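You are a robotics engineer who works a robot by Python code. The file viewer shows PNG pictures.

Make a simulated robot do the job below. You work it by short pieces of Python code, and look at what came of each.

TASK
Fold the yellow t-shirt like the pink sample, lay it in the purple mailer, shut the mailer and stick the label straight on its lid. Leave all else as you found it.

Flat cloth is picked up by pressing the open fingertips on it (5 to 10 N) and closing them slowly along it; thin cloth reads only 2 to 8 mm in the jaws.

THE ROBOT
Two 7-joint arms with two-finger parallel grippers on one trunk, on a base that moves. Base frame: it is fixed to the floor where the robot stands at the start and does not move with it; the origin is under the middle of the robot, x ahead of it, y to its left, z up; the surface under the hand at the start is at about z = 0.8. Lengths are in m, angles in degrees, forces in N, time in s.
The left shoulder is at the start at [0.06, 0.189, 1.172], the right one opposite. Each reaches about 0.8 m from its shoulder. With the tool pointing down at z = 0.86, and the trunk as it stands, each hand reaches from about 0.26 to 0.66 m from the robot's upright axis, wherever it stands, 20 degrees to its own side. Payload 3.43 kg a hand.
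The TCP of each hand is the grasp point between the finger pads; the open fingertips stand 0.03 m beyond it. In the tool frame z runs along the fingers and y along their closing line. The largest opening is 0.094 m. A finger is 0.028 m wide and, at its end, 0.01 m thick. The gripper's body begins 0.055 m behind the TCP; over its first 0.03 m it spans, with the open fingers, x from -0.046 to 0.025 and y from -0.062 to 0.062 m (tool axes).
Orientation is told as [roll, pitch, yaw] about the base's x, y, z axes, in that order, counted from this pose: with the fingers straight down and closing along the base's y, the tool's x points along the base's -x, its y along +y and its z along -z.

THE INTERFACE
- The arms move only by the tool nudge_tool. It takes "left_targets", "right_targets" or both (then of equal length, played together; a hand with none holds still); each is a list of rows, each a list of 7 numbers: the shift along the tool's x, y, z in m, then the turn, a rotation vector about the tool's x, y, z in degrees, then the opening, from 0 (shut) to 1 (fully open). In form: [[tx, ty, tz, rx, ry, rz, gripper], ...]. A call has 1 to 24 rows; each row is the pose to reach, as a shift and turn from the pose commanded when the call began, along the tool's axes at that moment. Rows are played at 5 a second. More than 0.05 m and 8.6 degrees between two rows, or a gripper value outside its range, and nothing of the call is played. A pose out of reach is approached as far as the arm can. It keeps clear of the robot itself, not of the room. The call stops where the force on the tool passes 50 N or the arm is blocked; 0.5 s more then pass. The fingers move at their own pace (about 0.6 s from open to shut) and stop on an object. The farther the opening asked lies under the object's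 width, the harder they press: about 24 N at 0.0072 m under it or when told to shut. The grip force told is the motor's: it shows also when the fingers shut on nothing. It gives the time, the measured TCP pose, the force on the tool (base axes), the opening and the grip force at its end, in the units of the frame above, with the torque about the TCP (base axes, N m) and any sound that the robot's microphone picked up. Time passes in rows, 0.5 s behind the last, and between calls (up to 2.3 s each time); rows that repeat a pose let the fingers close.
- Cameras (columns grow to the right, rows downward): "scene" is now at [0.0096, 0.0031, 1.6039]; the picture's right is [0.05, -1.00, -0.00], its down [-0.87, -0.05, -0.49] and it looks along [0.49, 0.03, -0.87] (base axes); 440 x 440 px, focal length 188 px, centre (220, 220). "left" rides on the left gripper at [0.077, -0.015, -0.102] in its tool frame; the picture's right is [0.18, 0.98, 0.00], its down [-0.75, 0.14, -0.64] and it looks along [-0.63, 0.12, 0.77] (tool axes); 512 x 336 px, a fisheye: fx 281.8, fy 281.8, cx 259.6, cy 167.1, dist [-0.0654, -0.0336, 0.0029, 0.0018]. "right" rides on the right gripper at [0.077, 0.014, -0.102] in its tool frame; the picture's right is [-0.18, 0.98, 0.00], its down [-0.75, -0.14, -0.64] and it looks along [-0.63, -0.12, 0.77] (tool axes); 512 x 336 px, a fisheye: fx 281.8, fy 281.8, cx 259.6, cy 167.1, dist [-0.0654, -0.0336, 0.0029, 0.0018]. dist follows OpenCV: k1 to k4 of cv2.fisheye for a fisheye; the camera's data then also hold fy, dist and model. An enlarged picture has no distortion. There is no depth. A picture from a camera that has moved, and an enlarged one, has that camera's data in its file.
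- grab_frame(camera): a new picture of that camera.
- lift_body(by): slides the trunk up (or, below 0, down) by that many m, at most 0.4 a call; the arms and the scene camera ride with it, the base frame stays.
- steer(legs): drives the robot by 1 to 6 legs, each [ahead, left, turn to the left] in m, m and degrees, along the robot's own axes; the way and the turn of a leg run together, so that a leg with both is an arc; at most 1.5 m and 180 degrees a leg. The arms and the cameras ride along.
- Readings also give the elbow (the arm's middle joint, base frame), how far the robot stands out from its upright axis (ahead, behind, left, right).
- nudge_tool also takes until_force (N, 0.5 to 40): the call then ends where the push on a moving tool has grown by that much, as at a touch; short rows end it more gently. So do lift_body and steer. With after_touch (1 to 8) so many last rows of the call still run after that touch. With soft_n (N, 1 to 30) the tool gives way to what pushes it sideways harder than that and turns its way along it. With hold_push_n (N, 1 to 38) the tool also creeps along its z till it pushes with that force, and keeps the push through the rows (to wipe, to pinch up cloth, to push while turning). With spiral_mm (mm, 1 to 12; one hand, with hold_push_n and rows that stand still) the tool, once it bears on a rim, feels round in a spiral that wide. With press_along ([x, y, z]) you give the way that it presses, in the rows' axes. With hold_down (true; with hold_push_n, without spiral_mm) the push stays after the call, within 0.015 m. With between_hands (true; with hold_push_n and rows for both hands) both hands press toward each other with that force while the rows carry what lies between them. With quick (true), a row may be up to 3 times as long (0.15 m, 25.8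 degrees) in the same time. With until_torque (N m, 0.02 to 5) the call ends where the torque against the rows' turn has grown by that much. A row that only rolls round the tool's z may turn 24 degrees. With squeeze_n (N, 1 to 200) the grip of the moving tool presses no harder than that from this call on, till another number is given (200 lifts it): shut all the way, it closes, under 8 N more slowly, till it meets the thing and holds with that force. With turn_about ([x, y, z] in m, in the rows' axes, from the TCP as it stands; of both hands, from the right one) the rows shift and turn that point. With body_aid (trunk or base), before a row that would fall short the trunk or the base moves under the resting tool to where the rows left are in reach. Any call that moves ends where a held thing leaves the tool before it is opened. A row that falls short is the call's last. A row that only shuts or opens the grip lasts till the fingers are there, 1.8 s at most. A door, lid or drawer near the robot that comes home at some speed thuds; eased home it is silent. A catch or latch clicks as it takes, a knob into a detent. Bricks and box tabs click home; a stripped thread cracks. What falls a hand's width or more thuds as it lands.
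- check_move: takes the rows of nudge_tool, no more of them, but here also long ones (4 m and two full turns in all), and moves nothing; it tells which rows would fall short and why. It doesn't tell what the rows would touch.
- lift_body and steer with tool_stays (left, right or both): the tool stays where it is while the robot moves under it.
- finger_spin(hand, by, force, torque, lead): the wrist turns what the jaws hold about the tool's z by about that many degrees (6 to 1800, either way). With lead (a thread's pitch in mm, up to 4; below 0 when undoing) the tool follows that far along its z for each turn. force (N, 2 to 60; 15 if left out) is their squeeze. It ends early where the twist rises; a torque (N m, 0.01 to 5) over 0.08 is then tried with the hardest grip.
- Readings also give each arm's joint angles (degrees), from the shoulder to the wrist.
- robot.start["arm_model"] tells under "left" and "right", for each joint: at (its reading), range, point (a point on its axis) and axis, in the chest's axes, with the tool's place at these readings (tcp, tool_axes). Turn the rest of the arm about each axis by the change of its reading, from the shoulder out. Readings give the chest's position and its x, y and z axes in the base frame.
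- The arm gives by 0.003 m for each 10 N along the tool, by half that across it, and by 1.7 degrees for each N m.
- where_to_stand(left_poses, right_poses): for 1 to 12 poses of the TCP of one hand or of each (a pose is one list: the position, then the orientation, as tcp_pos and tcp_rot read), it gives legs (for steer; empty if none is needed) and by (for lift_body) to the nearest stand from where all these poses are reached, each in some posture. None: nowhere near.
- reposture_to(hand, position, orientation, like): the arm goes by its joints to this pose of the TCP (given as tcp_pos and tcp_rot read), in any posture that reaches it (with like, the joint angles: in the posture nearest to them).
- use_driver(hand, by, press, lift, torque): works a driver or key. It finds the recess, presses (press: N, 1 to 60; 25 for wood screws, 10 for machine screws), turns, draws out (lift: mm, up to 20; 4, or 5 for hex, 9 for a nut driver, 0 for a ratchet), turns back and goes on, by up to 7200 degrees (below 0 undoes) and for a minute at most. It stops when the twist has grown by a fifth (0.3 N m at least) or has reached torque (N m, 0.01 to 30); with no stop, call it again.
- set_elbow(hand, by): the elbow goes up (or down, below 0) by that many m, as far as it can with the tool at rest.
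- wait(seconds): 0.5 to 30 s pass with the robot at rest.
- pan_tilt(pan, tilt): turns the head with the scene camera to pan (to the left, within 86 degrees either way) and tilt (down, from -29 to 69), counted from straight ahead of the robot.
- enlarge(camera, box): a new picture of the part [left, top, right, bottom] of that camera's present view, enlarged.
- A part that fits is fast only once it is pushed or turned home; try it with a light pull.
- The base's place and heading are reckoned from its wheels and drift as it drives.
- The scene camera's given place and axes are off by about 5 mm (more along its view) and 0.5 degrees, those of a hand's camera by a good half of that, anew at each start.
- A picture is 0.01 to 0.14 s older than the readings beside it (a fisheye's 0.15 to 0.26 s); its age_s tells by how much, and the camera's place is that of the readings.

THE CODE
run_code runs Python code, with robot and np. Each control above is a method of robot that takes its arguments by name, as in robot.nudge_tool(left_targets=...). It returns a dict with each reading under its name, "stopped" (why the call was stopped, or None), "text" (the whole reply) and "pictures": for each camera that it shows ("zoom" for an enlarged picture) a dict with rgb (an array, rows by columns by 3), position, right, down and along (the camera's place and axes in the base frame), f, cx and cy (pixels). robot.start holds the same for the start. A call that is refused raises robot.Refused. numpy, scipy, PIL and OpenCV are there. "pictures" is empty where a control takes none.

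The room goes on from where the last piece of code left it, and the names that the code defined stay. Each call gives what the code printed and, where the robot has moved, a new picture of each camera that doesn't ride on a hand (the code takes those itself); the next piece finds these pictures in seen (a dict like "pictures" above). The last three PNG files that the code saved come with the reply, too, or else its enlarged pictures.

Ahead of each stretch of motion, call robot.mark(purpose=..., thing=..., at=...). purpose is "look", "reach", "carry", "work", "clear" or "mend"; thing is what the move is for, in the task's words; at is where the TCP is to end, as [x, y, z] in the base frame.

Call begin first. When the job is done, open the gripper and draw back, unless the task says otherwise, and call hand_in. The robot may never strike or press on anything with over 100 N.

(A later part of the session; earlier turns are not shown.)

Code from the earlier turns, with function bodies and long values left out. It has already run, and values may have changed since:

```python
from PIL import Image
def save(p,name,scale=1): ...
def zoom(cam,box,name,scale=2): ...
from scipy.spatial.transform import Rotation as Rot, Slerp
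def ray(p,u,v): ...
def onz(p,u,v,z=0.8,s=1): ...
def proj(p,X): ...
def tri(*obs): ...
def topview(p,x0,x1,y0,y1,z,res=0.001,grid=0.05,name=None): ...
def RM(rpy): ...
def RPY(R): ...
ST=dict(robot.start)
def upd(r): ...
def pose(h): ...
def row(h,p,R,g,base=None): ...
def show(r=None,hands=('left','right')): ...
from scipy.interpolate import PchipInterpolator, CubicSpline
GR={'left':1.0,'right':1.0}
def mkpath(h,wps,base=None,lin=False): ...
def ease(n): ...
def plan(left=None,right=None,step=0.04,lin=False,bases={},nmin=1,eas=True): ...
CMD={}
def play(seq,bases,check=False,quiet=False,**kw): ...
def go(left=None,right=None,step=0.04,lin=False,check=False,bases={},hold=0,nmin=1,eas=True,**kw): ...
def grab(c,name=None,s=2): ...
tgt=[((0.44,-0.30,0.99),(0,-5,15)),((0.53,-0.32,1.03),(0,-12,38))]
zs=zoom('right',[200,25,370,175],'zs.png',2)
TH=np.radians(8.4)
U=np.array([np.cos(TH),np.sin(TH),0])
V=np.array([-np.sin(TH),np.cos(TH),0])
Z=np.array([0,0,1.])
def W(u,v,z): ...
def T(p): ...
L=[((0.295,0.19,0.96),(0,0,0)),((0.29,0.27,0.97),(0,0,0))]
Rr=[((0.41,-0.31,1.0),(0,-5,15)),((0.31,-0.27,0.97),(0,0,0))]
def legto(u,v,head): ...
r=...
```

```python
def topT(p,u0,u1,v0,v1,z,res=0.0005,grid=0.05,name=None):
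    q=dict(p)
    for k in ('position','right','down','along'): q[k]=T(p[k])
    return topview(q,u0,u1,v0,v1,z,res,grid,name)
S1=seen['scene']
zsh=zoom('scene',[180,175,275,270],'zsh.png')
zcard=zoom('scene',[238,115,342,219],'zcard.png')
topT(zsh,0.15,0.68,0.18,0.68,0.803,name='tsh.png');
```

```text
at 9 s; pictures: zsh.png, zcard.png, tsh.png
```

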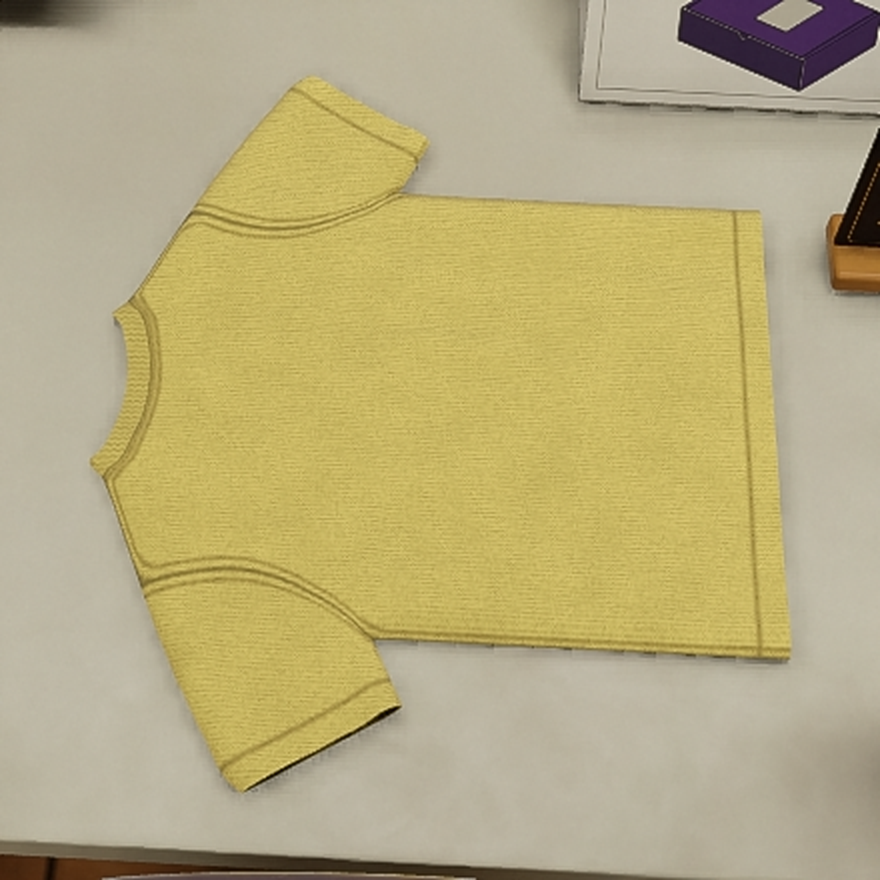

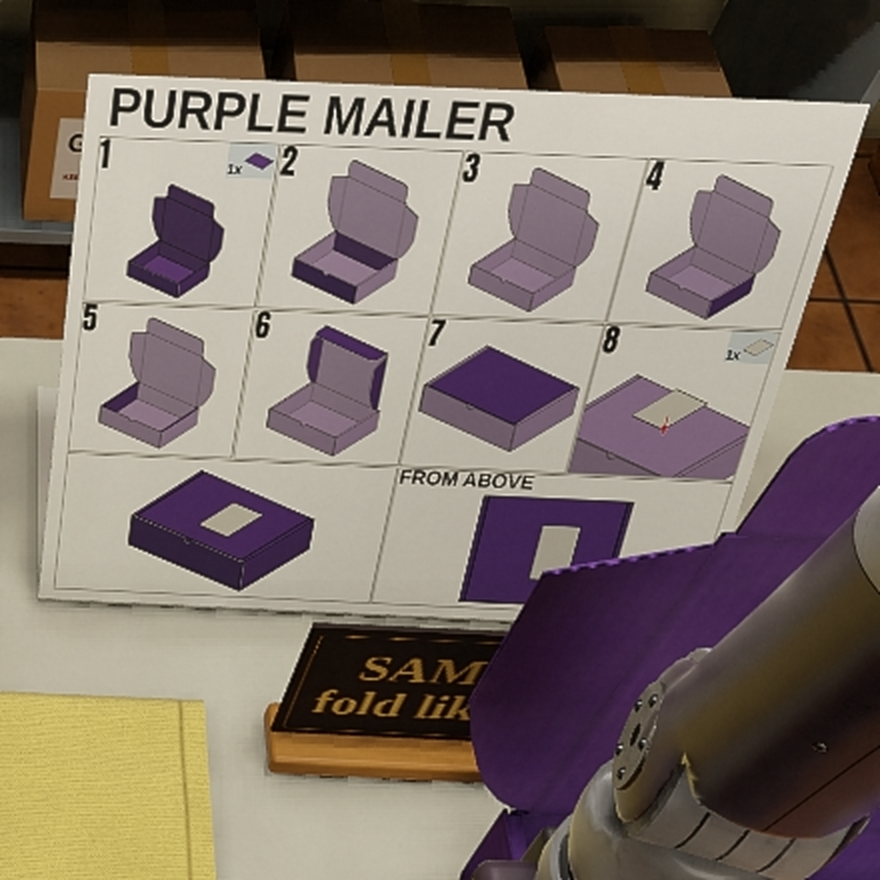

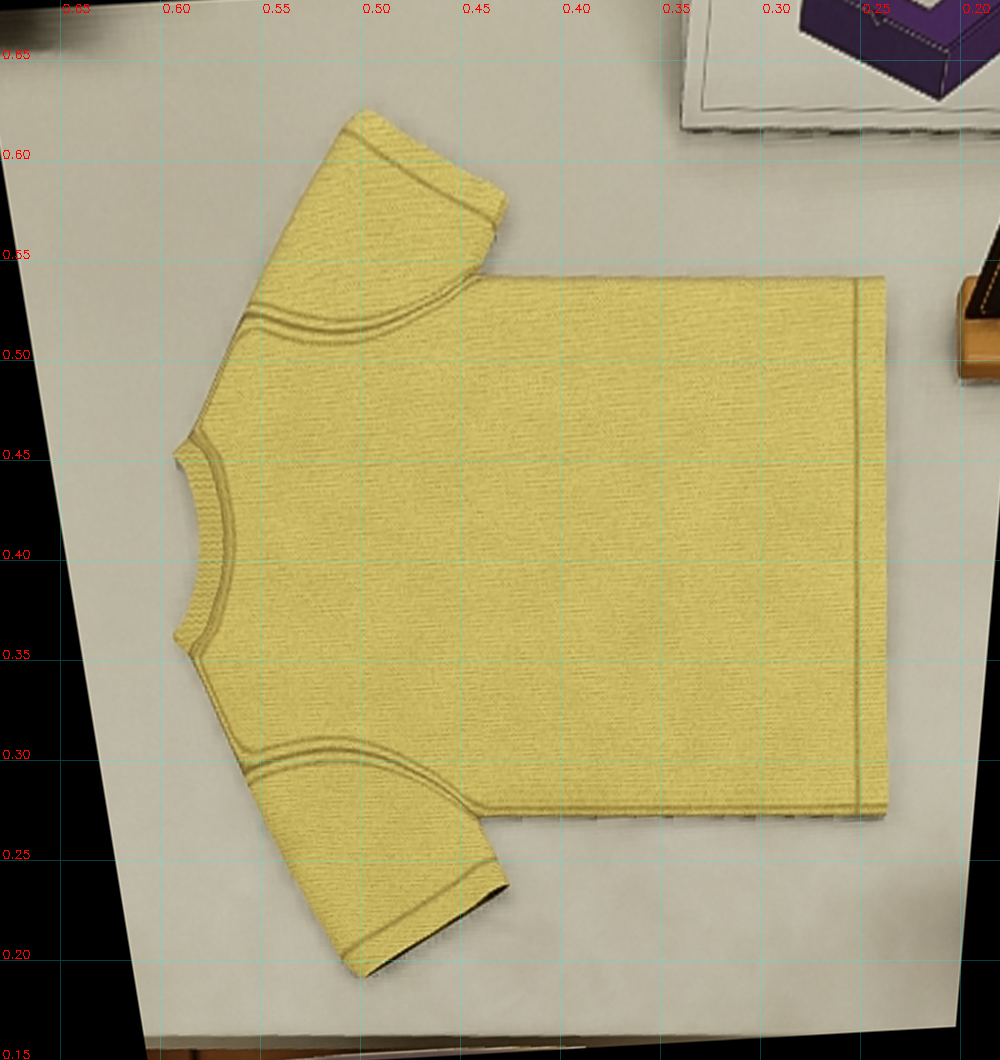

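```python
def RT(roll=0,pitch=0,yaw=0): return Rot.from_euler('z',TH).as_matrix()@RM((roll,pitch,yaw))
def showT():
    for h in ('left','right'):
        p,R=pose(h); print(' ',h,'uvz',T(p),'rpyT',RPY(Rot.from_euler('z',-TH).as_matrix()@R).round(1))
G=lambda w:w/0.094
L=[(W(0.225,0.54,0.93),RT(),G(0.06)),(W(0.218,0.486,0.86),RT(),G(0.038))]
Rr=[(W(0.27,0.24,0.94),RT(),G(0.06)),(W(0.283,0.271,0.86),RT(),G(0.038))]
go(left=L,right=Rr,check=True)
# test the fold's end poses
for tl in (35,45,55):
    Rt=RT(0,tl,0); off=-Rt[:,2]*0.025
    print(tl,robot.check_move(left_targets=[row('left',W(0.218,0.486,0.83),RT(),0),row('left',W(0.445,0.478,0.825)+off,Rt,0)],right_targets=[row('right',W(0.283,0.271,0.83),RT(),0),row('right',W(0.385,0.286,0.825)+off,Rt,0)])['text'])
```

```text
check 10 rows: every row is in reach
35 left hand would fall short: row 2 (row 2: joint 6 at its end (1 is at the shoulder); short by 0.079 m and 11.0 degrees; no clear posture reaches the last pose from here; it does with the base 0.2 m ahead and 0.0 to the left; it does with the tool turned by [4.0, -30.0, 0.0] degrees about the base axes; with body_aid the robot looks for a place from which the rows are in reach)
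right hand would fall short: row 2 (row 2: joint 6 at its end (1 is at the shoulder); short by 0.026 m and 8.0 degrees; no clear posture reaches the last pose from here; it does with the base 0.1 m ahead and 0.0 to the left; it does with the tool turned by [10.0, -9.0, -6.0] degrees about the base axes; with body_aid the robot looks for a place from which the rows are in reach)
45 left hand would fall short: row 2 (row 2: joint 6 at its end (1 is at the shoulder); short by 0.1 m and 18.0 degrees; no clear posture reaches the last pose from here; it does with the base 0.141 m ahead and 0.141 to the left and the trunk moved by -0.15; with body_aid the robot looks for a place from which the rows are in reach)
right hand would fall short: row 2 (row 2: joint 6 at its end (1 is at the shoulder); short by 0.043 m and 16.0 degrees; no clear posture reaches the last pose from here; it does with the base 0.2 m ahead and 0.0 to the left; it does with the tool turned by [18.0, -19.0, -15.0] degrees about the base axes; with body_aid the robot looks for a place from which the rows are in reach)
55 left hand would fall short: row 2 (row 2: joint 6 at its end (1 is at the shoulder); short by 0.117 m and 26.0 degrees; no clear posture reaches the last pose from here; it does with the base 0.3 m ahead and 0.0 to the left; with body_aid the robot looks for a place from which the rows are in reach)
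right hand would fall short: row 2 (row 2: joint 6 at its end (1 is at the shoulder); short by 0.055 m and 25.0 degrees; no clear posture reaches the last pose from here; it does with the base 0.141 m ahead and -0.141 to the left; with body_aid the robot looks for a place from which the rows are in reach)
at 9 s; pictures: scene
```

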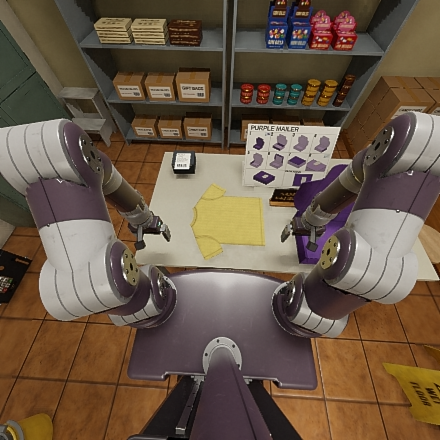

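```python
from scipy.optimize import least_squares
AM=robot.start['arm_model']
def fk(h,q,full=False):
    m=AM[h]; R=np.eye(3); t=np.zeros(3); pts=[]
    for i in range(7):
        a=np.array(m['axis'][i]); a=a/np.linalg.norm(a); p=np.array(m['point'][i])
        pts.append(R@p+t)
        Ri=Rot.from_rotvec(a*np.radians(q[i]-m['at'][i])).as_matrix()
        t=t+R@(p-Ri@p); R=R@Ri
    P_=R@np.array(m['tcp'])+t; Rt=R@np.array(m['tool_axes']).T
    return (P_,Rt,pts) if full else (P_,Rt)
def chest(): return np.array(ST['chest position']),np.array(ST['chest axes']).T
for h in ('left','right'):
    c,Rc=chest(); p,R=fk(h,ST[h+'_joint angles']); print(c+Rc@p,ST[h+'_tcp_pos'],RPY(Rc@R))
def ik(h,p,R,c=None,Rc=None,q0=None):
    if c is None: c,Rc=chest()
    pl=Rc.T@(p-c); Rl=Rc.T@R; rg=np.array(AM[h]['range']); q0=np.clip(np.array(q0 if q0 is not None else ST[h+'_joint angles'],float),rg[:,0]+2.1,rg[:,1]-2.1)
    def f(q):
        a,b=fk(h,q); return np.r_[(a-pl)*1000,Rot.from_matrix(b@Rl.T).as_rotvec(degrees=True)*3,(q-q0)*0.003]
    s=least_squares(f,q0,bounds=(rg[:,0]+2,rg[:,1]-2),max_nfev=60); e=f(s.x)
    return s.x.round(1),round(np.linalg.norm(e[:3]),1),round(np.linalg.norm(e[3:6])/3,1)
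RcT=Rot.from_euler('z',TH).as_matrix()
for du in (0,0.04):
  for dz in (0,0.08,0.14):
    c=W(-0.06+du,0.42,1.1715+dz); out=[]
    for tl in (10,20,30):
        Rt=RT(0,tl,0); off=-Rt[:,2]*0.025
        out.append((tl,ik('left',W(0.445,0.478,0.825)+off,Rt,c,RcT)[1:],ik('right',W(0.385,0.286,0.825)+off,Rt,c,RcT)[1:]))
    print(du,dz,[(a,float(b[0]),float(b[1]),float(d[0]),float(d[1])) for a,b,d in out],'start',ik('left',W(0.218,0.486,0.83),RT(),c,RcT),'far',ik('left',W(0.598,0.486,0.83),RT(),c,RcT)[1:])
```

```text
[0.1226 0.717  0.9717] [0.1241, 0.7173, 0.9706] [-0.1435 -0.0934  8.5026]
[0.2244 0.1865 0.9703] [0.2265, 0.1865, 0.9694] [-0.0645  0.1378  8.6217]
0 0 [(10, 0.0, 0.0, 0.0, 0.0), (20, 7.5, 5.9, 0.0, 0.0), (30, 18.4, 14.7, 8.2, 6.6)] start (array([-29.3,  26.8,  53.3, 103.5,  -0.4,  -3.5,  29.7]), np.float64(0.0), np.float64(0.0)) far (np.float64(13.9), np.float64(7.4))
0 0.08 [(10, 0.0, 0.0, 0.0, 0.0), (20, 7.0, 5.2, 0.0, 0.0), (30, 18.5, 13.8, 6.8, 5.4)] start (array([-29.3,  44.2,  54.6,  90.8,  -0.2,  -9.5,  29.5]), np.float64(0.0), np.float64(0.0)) far (np.float64(26.2), np.float64(9.0))
0 0.14 [(10, 0.0, 0.0, 0.0, 0.0), (20, 9.3, 6.1, 0.0, 0.0), (30, 21.6, 14.6, 7.9, 5.9)] start (array([-29.3,  59. ,  51.2,  81.7,  -0.1, -11.8,  29.4]), np.float64(0.0), np.float64(0.0)) far (np.float64(40.1), np.float64(12.4))
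0.04 0 [(10, 0.0, 0.0, 0.0, 0.0), (20, 1.8, 1.4, 0.0, 0.0), (30, 12.6, 10.2, 2.5, 2.0)] start (array([-34.5,  22.5,  59.1, 106.8,  -0.2,  -8.4,  34.7]), np.float64(0.0), np.float64(0.0)) far (np.float64(3.2), np.float64(2.0))
0.04 0.08 [(10, 0.0, 0.0, 0.0, 0.0), (20, 0.5, 0.4, 0.0, 0.0), (30, 11.7, 9.1, 0.8, 0.7)] start (array([-34.5,  41.5,  60.1,  93.3,  -0.1, -14.9,  34.6]), np.float64(0.0), np.float64(0.0)) far (np.float64(8.2), np.float64(3.7))
0.04 0.14 [(10, 0.0, 0.0, 0.0, 0.0), (20, 1.7, 1.2, 0.0, 0.0), (30, 13.6, 9.8, 1.5, 1.2)] start (array([ -33.9,   38.1,   93. ,   51.1,  162. ,    1.9, -128.1]), np.float64(0.4), np.float64(0.7)) far (np.float64(21.0), np.float64(6.9))
at 9 s; pictures: none, as the robot has not moved
```

```python
L=[(W(0.225,0.53,0.93),RT(),G(0.06)),(W(0.217,0.486,0.855),RT(),G(0.038))]
Rr=[(W(0.27,0.245,0.94),RT(),G(0.06)),(W(0.281,0.271,0.855),RT(),G(0.038))]
robot.mark(purpose='reach',thing='yellow t-shirt, near sleeve and hem corner',at=W(0.217,0.486,0.83).tolist())
go(left=L,right=Rr); showT()
pl=grab('left');pr=grab('right')
a=topT(pl,0.14,0.36,0.38,0.62,0.802,res=0.0004,grid=0.02); b=topT(pr,0.18,0.40,0.16,0.40,0.802,res=0.0004,grid=0.02)
Image.fromarray(np.hstack([a,b])).save('t2.png')
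Image.fromarray(np.hstack([pl['rgb'][::-1,::-1],pr['rgb'][::-1,::-1]])).resize((1536,504),Image.LANCZOS).save('lr.png')
```

```text
t 12.0 stopped: None
  left [0.1432, 0.5133, 0.8548] [-0.1, -0.2, 8.2] F [0.2, 0.0, 0.0] gap 0.0377 gf 0.0 q [-29.9, 19.8, 53.8, 106.9, 1.2, -0.8, 28.2]
  right [0.2379, 0.3103, 0.8553] [0.0, 0.0, 8.3] F [-0.2, 0.2, -0.3] gap 0.037 gf 0.1 q [-7.9, 32.1, 36.2, 111.2, 1.6, 0.4, 6.6]
  txt: ["left joints allow a turn about the tool's z of: [360.0, -300.0]", "right joints allow a turn about the tool's z of: [320.0, -340.0]"]
  left uvz [0.2166 0.4869 0.8548] rpyT [-0.1 -0.2 -0.2]
  right uvz [0.2807 0.2722 0.8553] rpyT [ 0.   0.  -0.1]
at 12 s; pictures: scene, t2.png, lr.png
```

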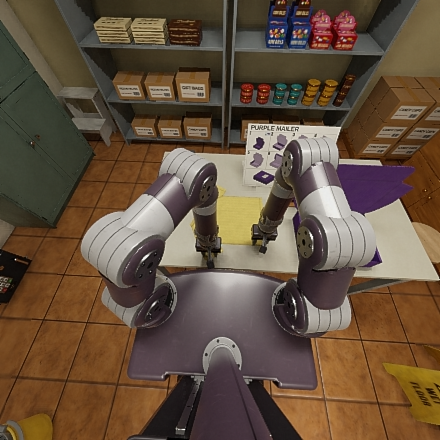

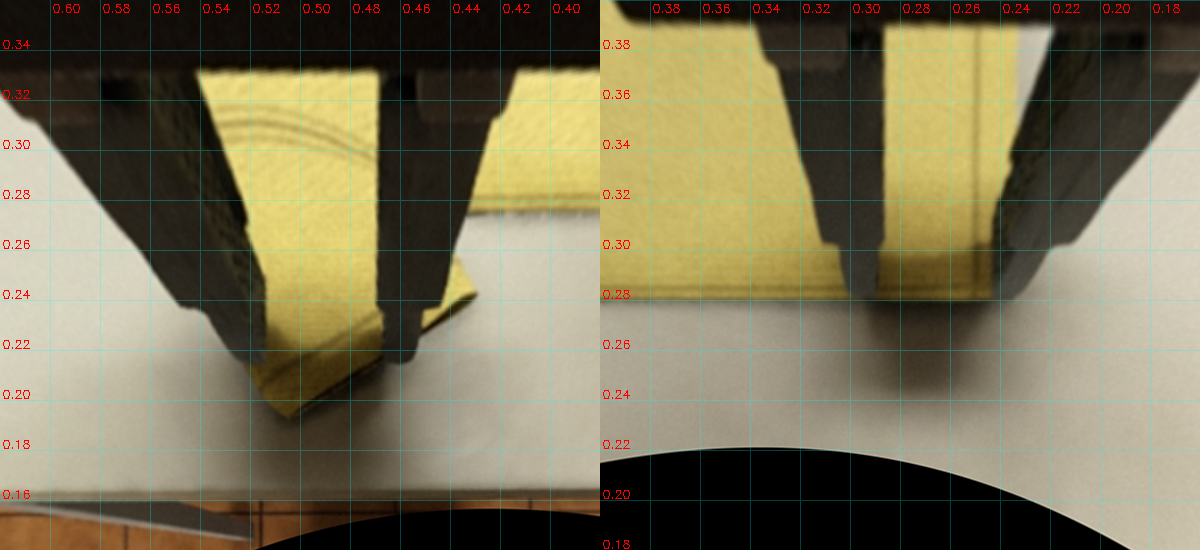

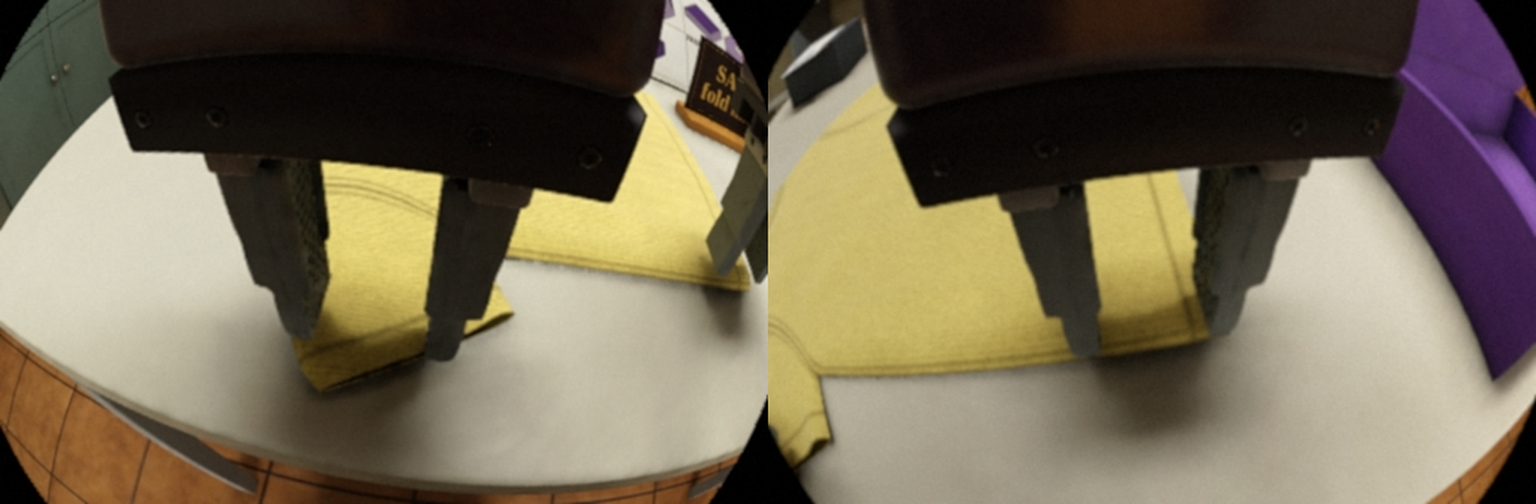

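```python
r=go(left=[(W(0.219,0.490,0.842),RT()),(W(0.219,0.490,0.826),RT())],right=[(W(0.286,0.269,0.842),RT()),(W(0.286,0.269,0.826),RT())],step=0.008,eas=False,until_force=3); showT()
```

```text
t 13.7 stopped: stopped in row 5 (right hand): the force on the tool changed by as much as was asked; the commanded pose now lies on the row's line, as far along as the tool got
  left [0.1449, 0.517, 0.836] [0.0, 0.0, 8.7] F [-0.2, 0.2, 0.3] gap 0.0377 gf 0.1 q [-29.0, 22.8, 57.3, 101.9, 0.0, -2.1, 29.0]
  right [0.2439, 0.3079, 0.8373] [0.0, 0.0, 8.3] F [-0.2, 0.4, 2.0] gap 0.037 gf 0.0 q [-7.1, 38.5, 33.5, 109.9, 0.3, -1.9, 7.1]
  txt: ["left joints allow a turn about the tool's z of: [360.0, -300.0]", "right joints allow a turn about the tool's z of: [320.0, -340.0]", "stopped in row 5 (right hand): the force on the tool changed by as much as was asked; the commanded pose now lies on the row's line, as far along as the tool got"]
  left uvz [0.2189 0.4903 0.836 ] rpyT [0.  0.  0.3]
  right uvz [0.2863 0.269  0.8373] rpyT [ 0.   0.  -0.1]
at 14 s; pictures: scene
```

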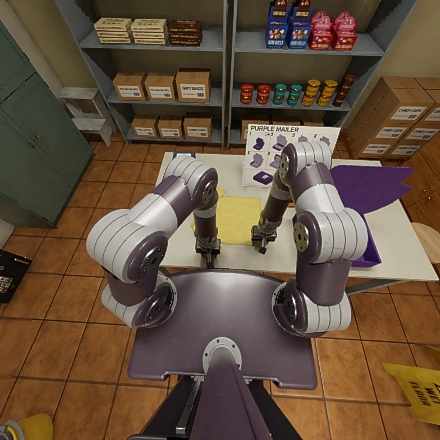

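```python
def pinch(sh,push=7,nw=3,nc=7,**kw):
    args={}
    for h,d in sh.items():
        p,R=pose(h); g0=GR[h]; rows=[[0,0,0,0,0,0,g0]]*nw
        for i in range(1,nc+1):
            f=i/nc; rows.append([*(R.T@np.array(d)*f),0,0,0,g0*(1-f)])
        rows.append(rows[-1]); rows.append(rows[-1]); args[h+'_targets']=rows; GR[h]=0.0
    r=upd(robot.nudge_tool(**args,hold_push_n=push,**kw)); show(r,tuple(sh)); print([l for l in r['text'].split('\n') if not l.startswith(('left_','right_','t:','trunk','robot x','stands','chest','head'))]); showT(); return r
def both(name='lr.png'):
    pl=grab('left');pr=grab('right')
    Image.fromarray(np.hstack([pl['rgb'][::-1,::-1],pr['rgb'][::-1,::-1]])).resize((1536,504),Image.LANCZOS).save(name); return pl,pr
robot.mark(purpose='work',thing='yellow t-shirt, pinch the near side',at=W(0.219,0.488,0.835).tolist())
pinch({'left':-0.003*V,'right':0.013*V})
pl,pr=both()
```

```text
t 16.3 stopped: None
  left [0.1463, 0.5143, 0.833] [-0.2, -0.1, 8.7] F [-0.6, 1.2, 6.3] gap 0.005 gf 3.9 q [-29.3, 24.2, 56.7, 101.3, -2.8, -2.5, 32.2]
  right [0.2413, 0.3206, 0.8367] [-0.1, -0.4, 8.5] F [-0.5, -1.5, 10.6] gap 0.005 gf 4.5 q [-9.8, 39.0, 32.9, 110.0, 3.8, -2.4, 6.1]
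["left joints allow a turn about the tool's z of: [360.0, -300.0]", "right joints allow a turn about the tool's z of: [320.0, -340.0]"]
  left uvz [0.2199 0.4874 0.833 ] rpyT [-0.2 -0.1  0.3]
  right uvz [0.2855 0.2819 0.8367] rpyT [-0.1 -0.4  0.1]
at 16 s; pictures: scene, lr.png
```

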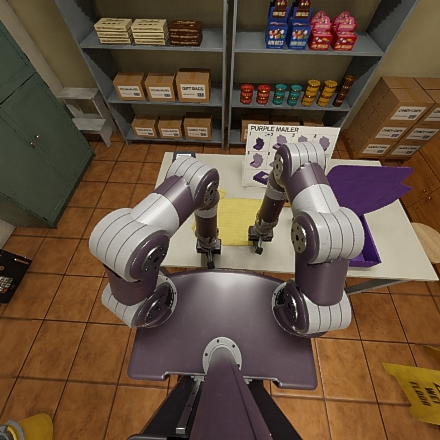

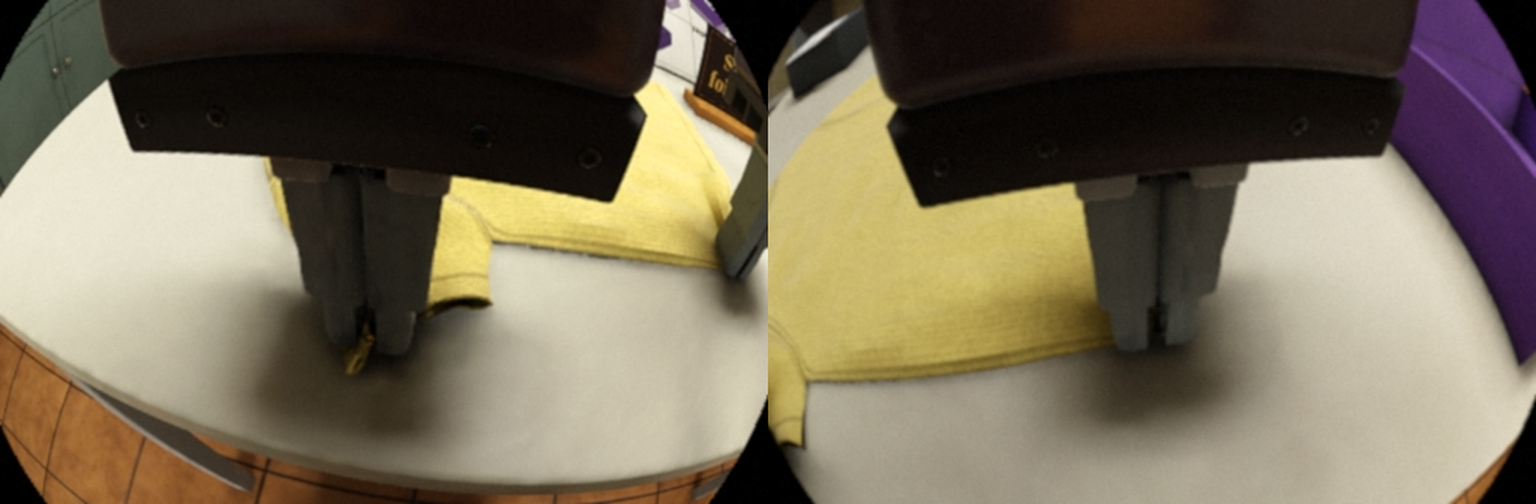

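```python
def tip(h): p,R=pose(h); return p+R[:,2]*0.03
def tcp_from_tip(t,R): return t-R[:,2]*0.03
def arc(h,end,H,rpy0,rpy1,n,g=0.0,start=None):
    s=T(tip(h)) if start is None else np.array(start); e=np.array(end); out=[]
    for t in ease(n):
        ph=np.pi*t; f=0.6*(1-np.cos(ph))/2+0.4*t
        q=s+(e-s)*f; q[2]+=H*np.sin(ph)
        R=RT(*(np.array(rpy0)+(np.array(rpy1)-np.array(rpy0))*f))
        out.append((tcp_from_tip(W(*q),R),R,g))
    return out
seq={'left':arc('left',(0.436,0.487,0.825),0.07,(0,0,0),(0,12,0),16),'right':arc('right',(0.372,0.282,0.822),0.028,(0,0,0),(0,20,0),16)}
b={h:pose(h) for h in seq}
play(seq,b,check=True)
robot.mark(purpose='work',thing='yellow t-shirt, fold the near side in',at=seq['left'][-1][0].tolist())
play(seq,b); showT()
pl,pr=both()
zz=zoom('scene',[180,175,275,270],'zsh.png')
```

```text
check 16 rows: every row is in reach
t 19.9 stopped: None
  left [0.367, 0.5454, 0.8512] [0.2, 12.3, 8.4] F [-0.4, -0.7, 0.1] gap 0.005 gf 4.0 q [-14.7, 59.9, 23.7, 56.0, 3.6, 52.2, 12.0]
  right [0.3379, 0.335, 0.8479] [0.2, 20.1, 8.5] F [-0.2, 0.8, 1.0] gap 0.0045 gf 3.2 q [-6.0, 59.5, 13.8, 79.6, 3.1, 47.0, 3.6]
  txt: ["left joints allow a turn about the tool's z of: [180.0, -160.0]", "right joints allow a turn about the tool's z of: [160.0, -170.0]"]
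  left uvz [0.4427 0.4859 0.8512] rpyT [ 0.2 12.3 -0. ]
  right uvz [0.3832 0.282  0.8479] rpyT [ 0.2 20.1  0.1]
at 21 s; pictures: scene, lr.png, zsh.png
```

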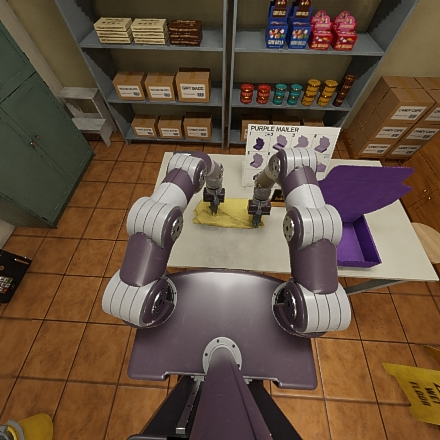

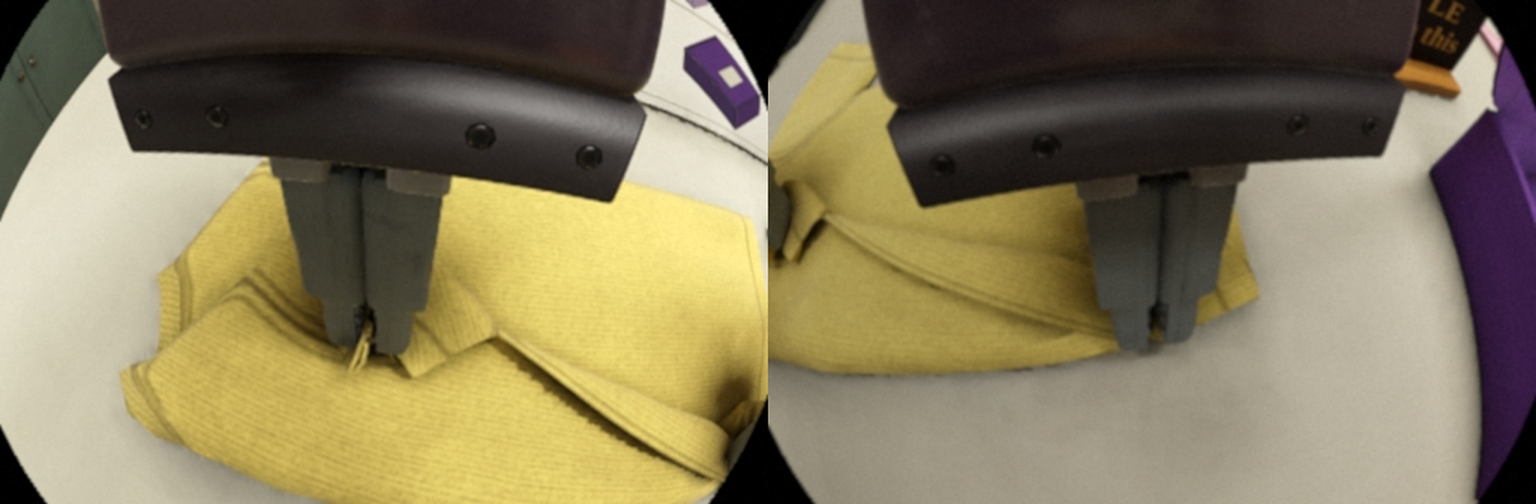

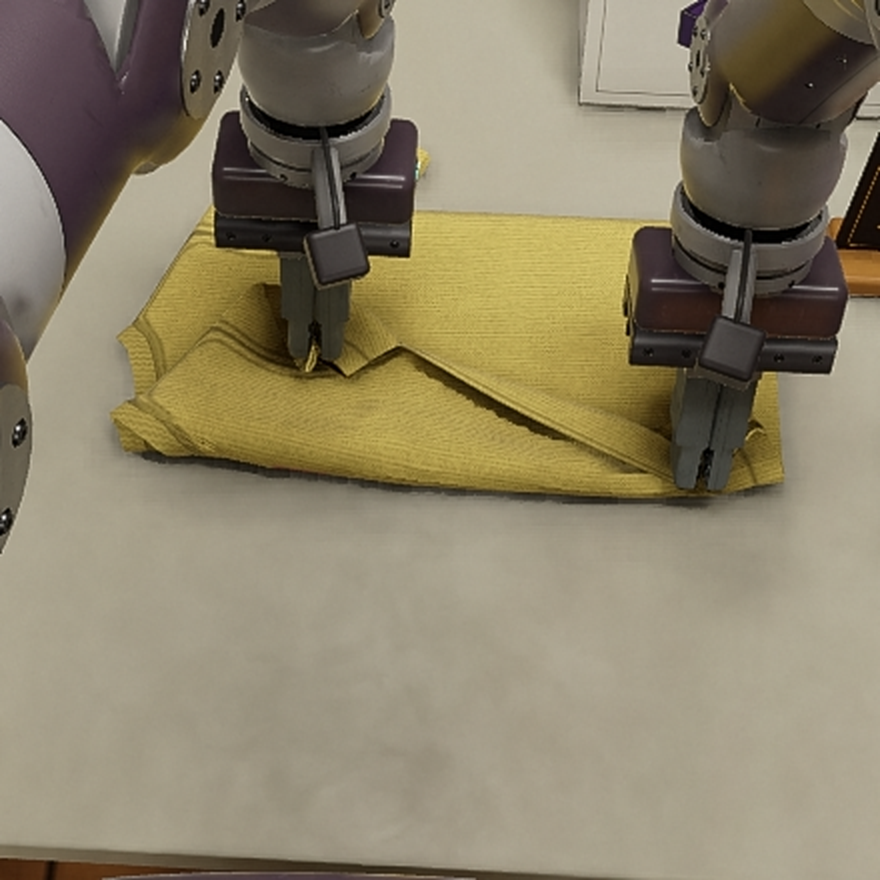

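```python
topT(zz,0.25,0.66,0.18,0.68,0.808,grid=0.025,name='tsh.png')
za=zoom('right',[130,0,400,200],'za.png'); Image.open('za.png').rotate(180).save('za.png')
zb=zoom('left',[130,0,440,220],'zb.png'); Image.open('zb.png').rotate(180).save('zb.png')
```

```text
at 24 s; pictures: tsh.png, za.png, zb.png
```

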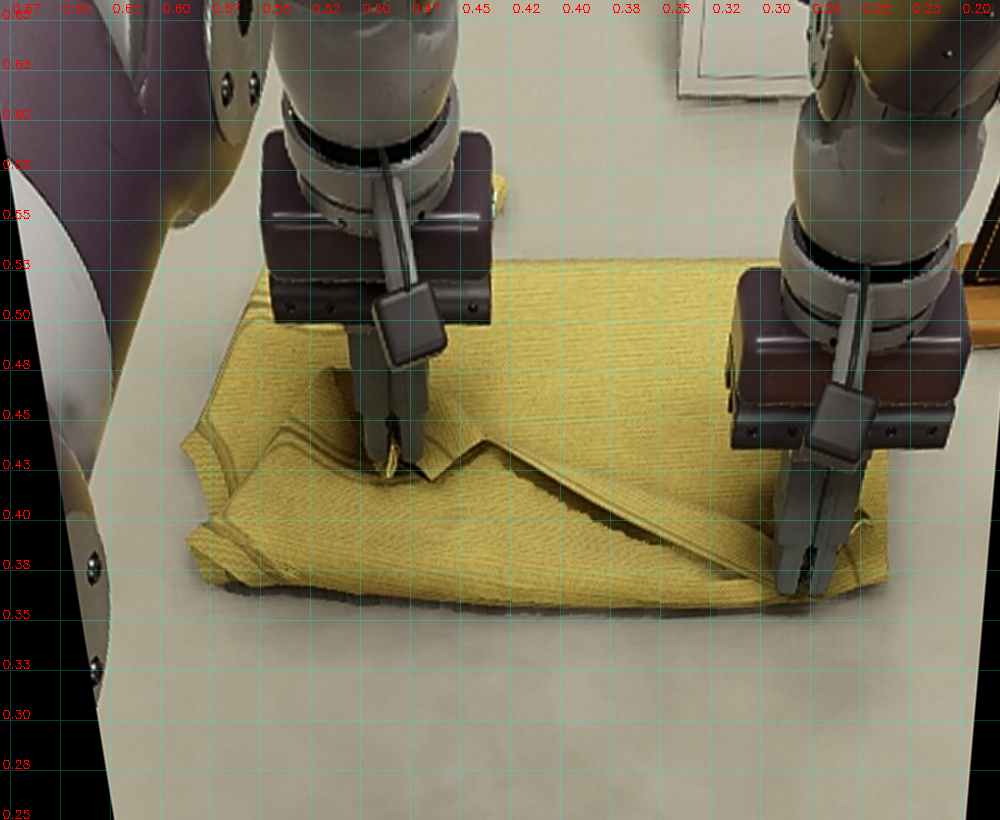

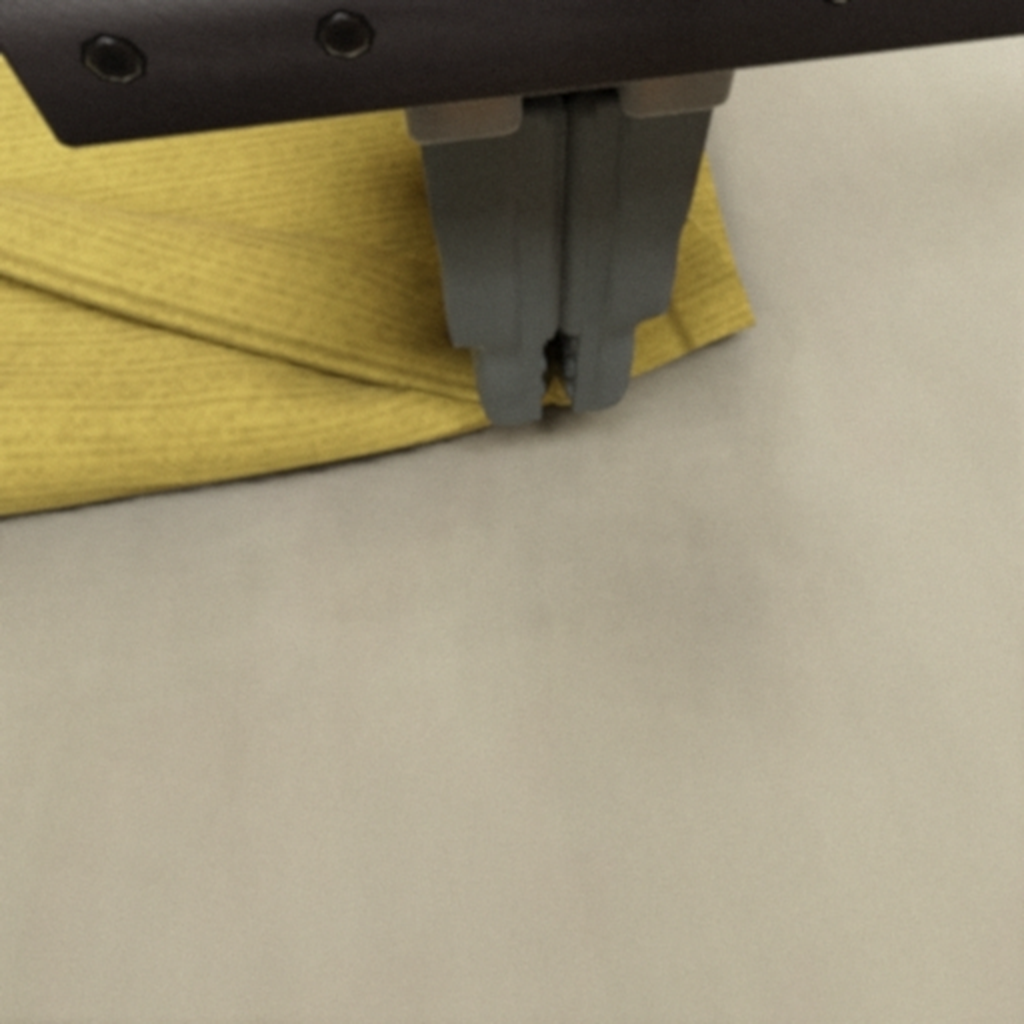

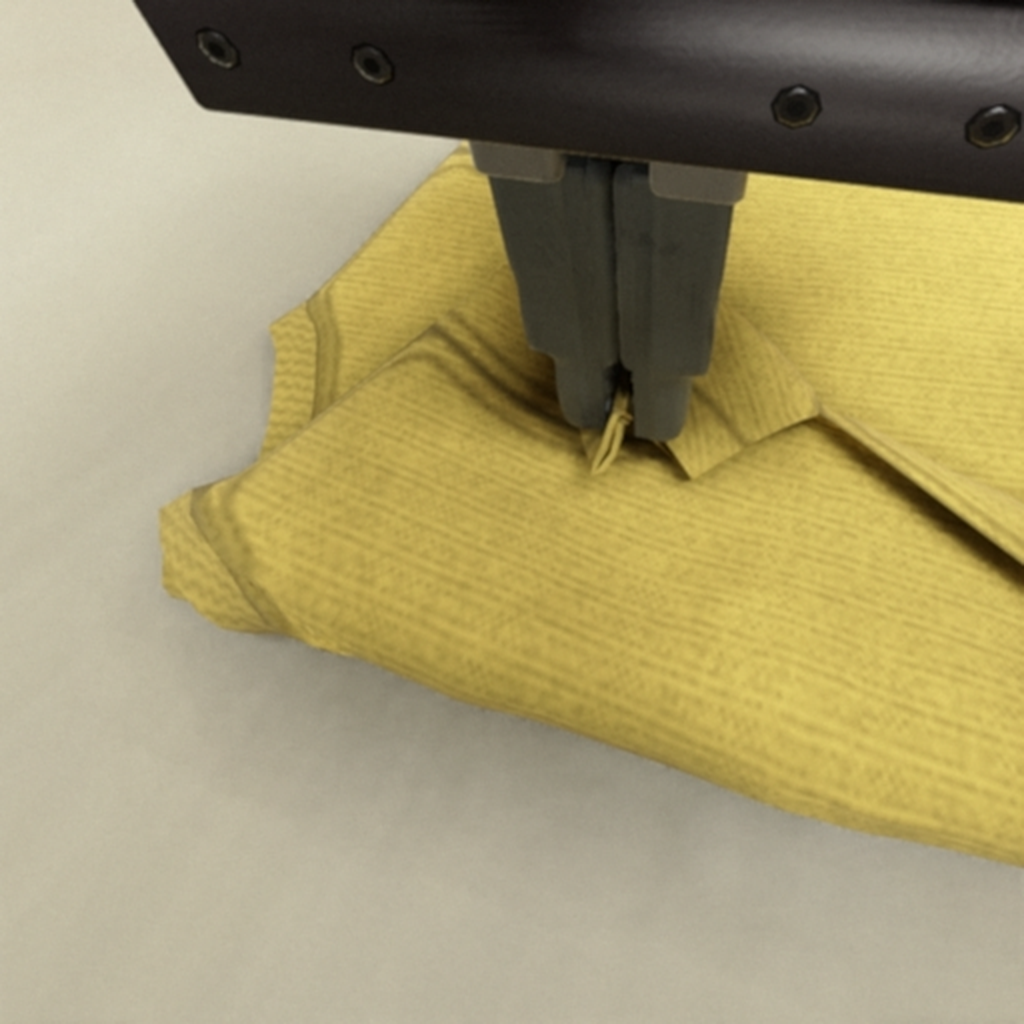

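```python
p,R=pose('right')
seq={'right':[(p+0.002*U,R,G(0.015)),(p+0.005*U+0.002*Z,R,G(0.03)),(p+0.010*U+0.005*Z,R,G(0.038)),(p+0.02*U+0.015*Z,RT(0,17,0),G(0.038)),(p+0.027*U+0.032*Z,RT(0,11,0),G(0.038)),(p+0.03*U+0.045*Z,RT(0,6,0),G(0.038))]}
robot.mark(purpose='clear',thing='yellow t-shirt, hem corner',at=seq['right'][-1][0].tolist())
play(seq,{'right':(p,R)})
pl,pr=both()
zz=zoom('scene',[180,175,275,270],'zsh.png')
topT(zz,0.25,0.66,0.18,0.68,0.808,grid=0.025,name='tsh.png');
```

```text
t 25.9 stopped: None
  right [0.3679, 0.3392, 0.8928] [0.1, 6.1, 8.4] F [0.1, 0.1, -0.2] gap 0.0375 gf 0.1 q [-6.2, 49.2, 13.3, 89.5, 1.3, 34.0, 5.3]
  txt: ["right joints allow a turn about the tool's z of: [160.0, -170.0]"]
at 26 s; pictures: scene, lr.png, zsh.png, tsh.png
```

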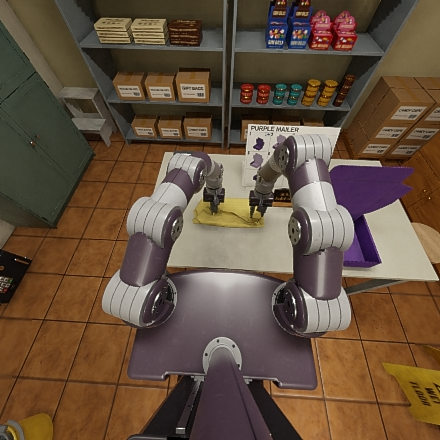

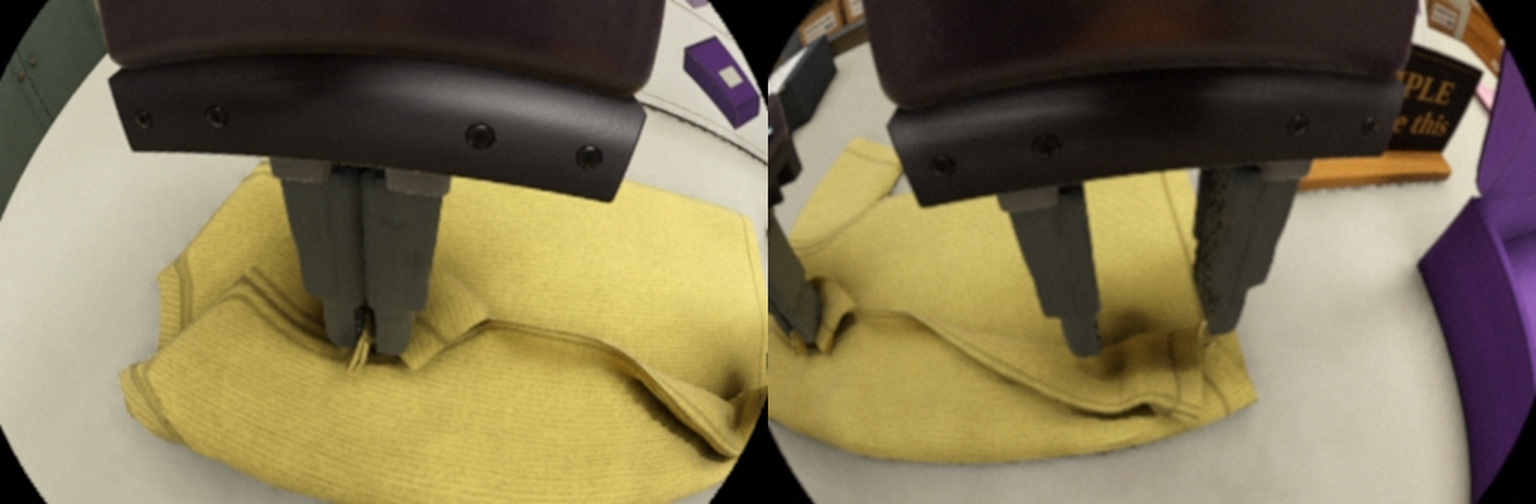

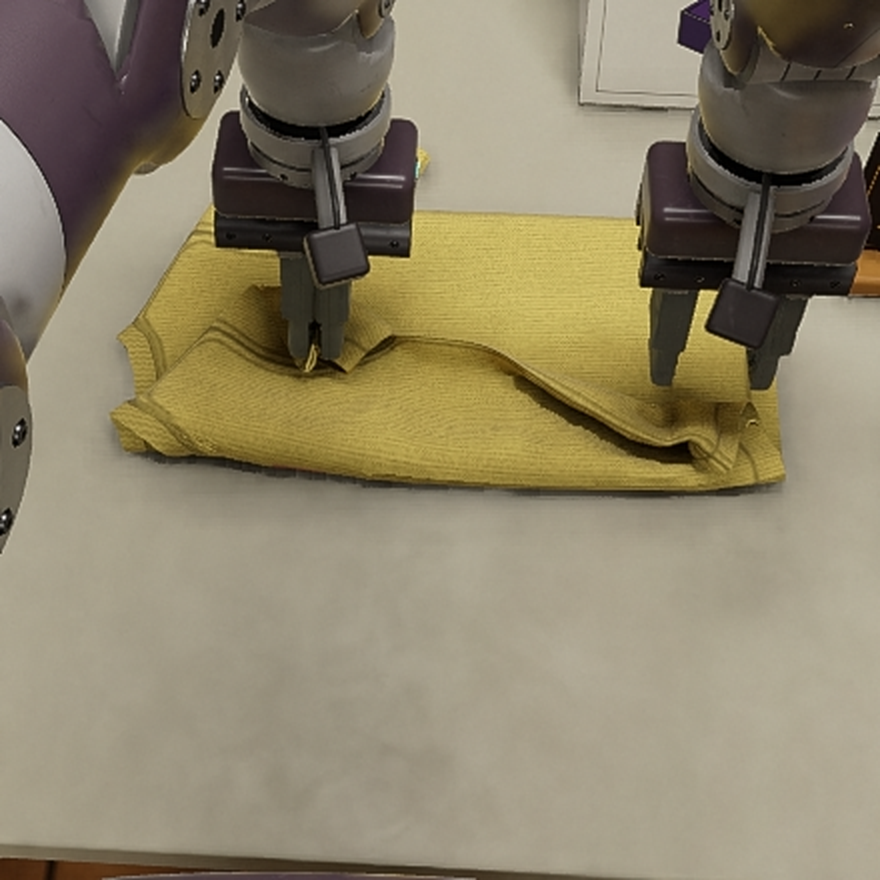

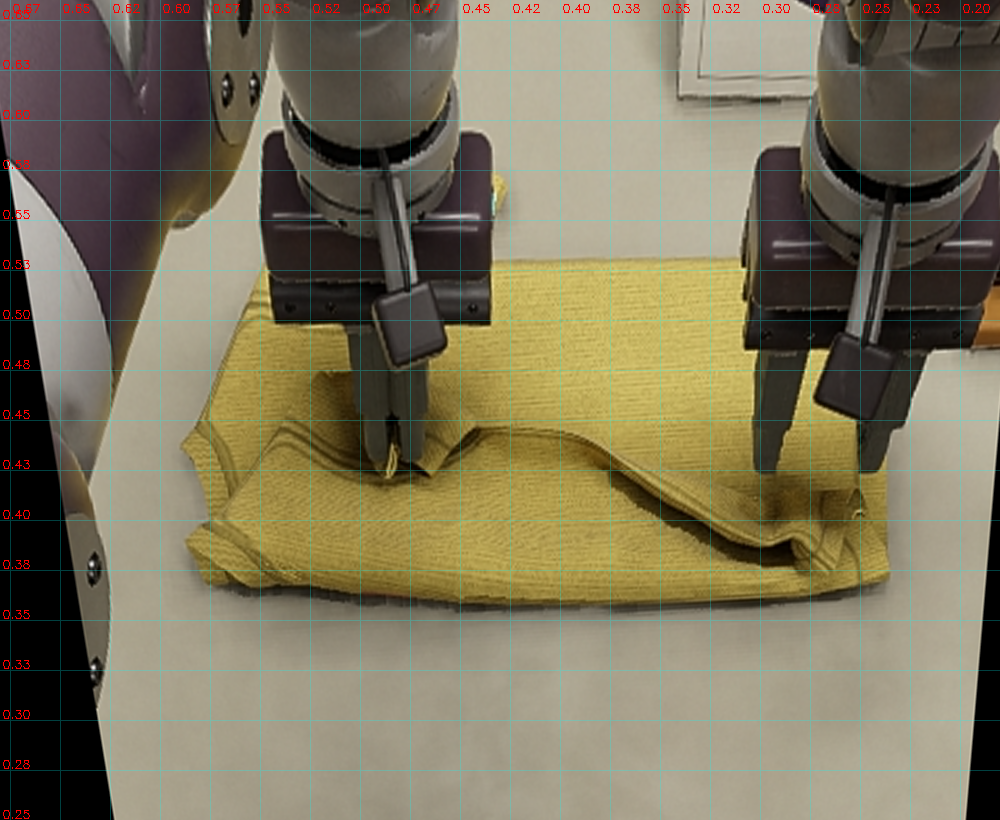

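```python
def zoomr(cam,box,name,s=2):
    z=zoom(cam,box,name,s); Image.open(name).rotate(180).save(name); return z
za=zoomr('right',[170,10,370,150],'za.png')
zb=zoom('scene',[232,203,270,241],'zb.png')
zc=zoomr('left',[0,0,150,150],'zc.png')
```

```text
at 26 s; pictures: za.png, zb.png, zc.png
```

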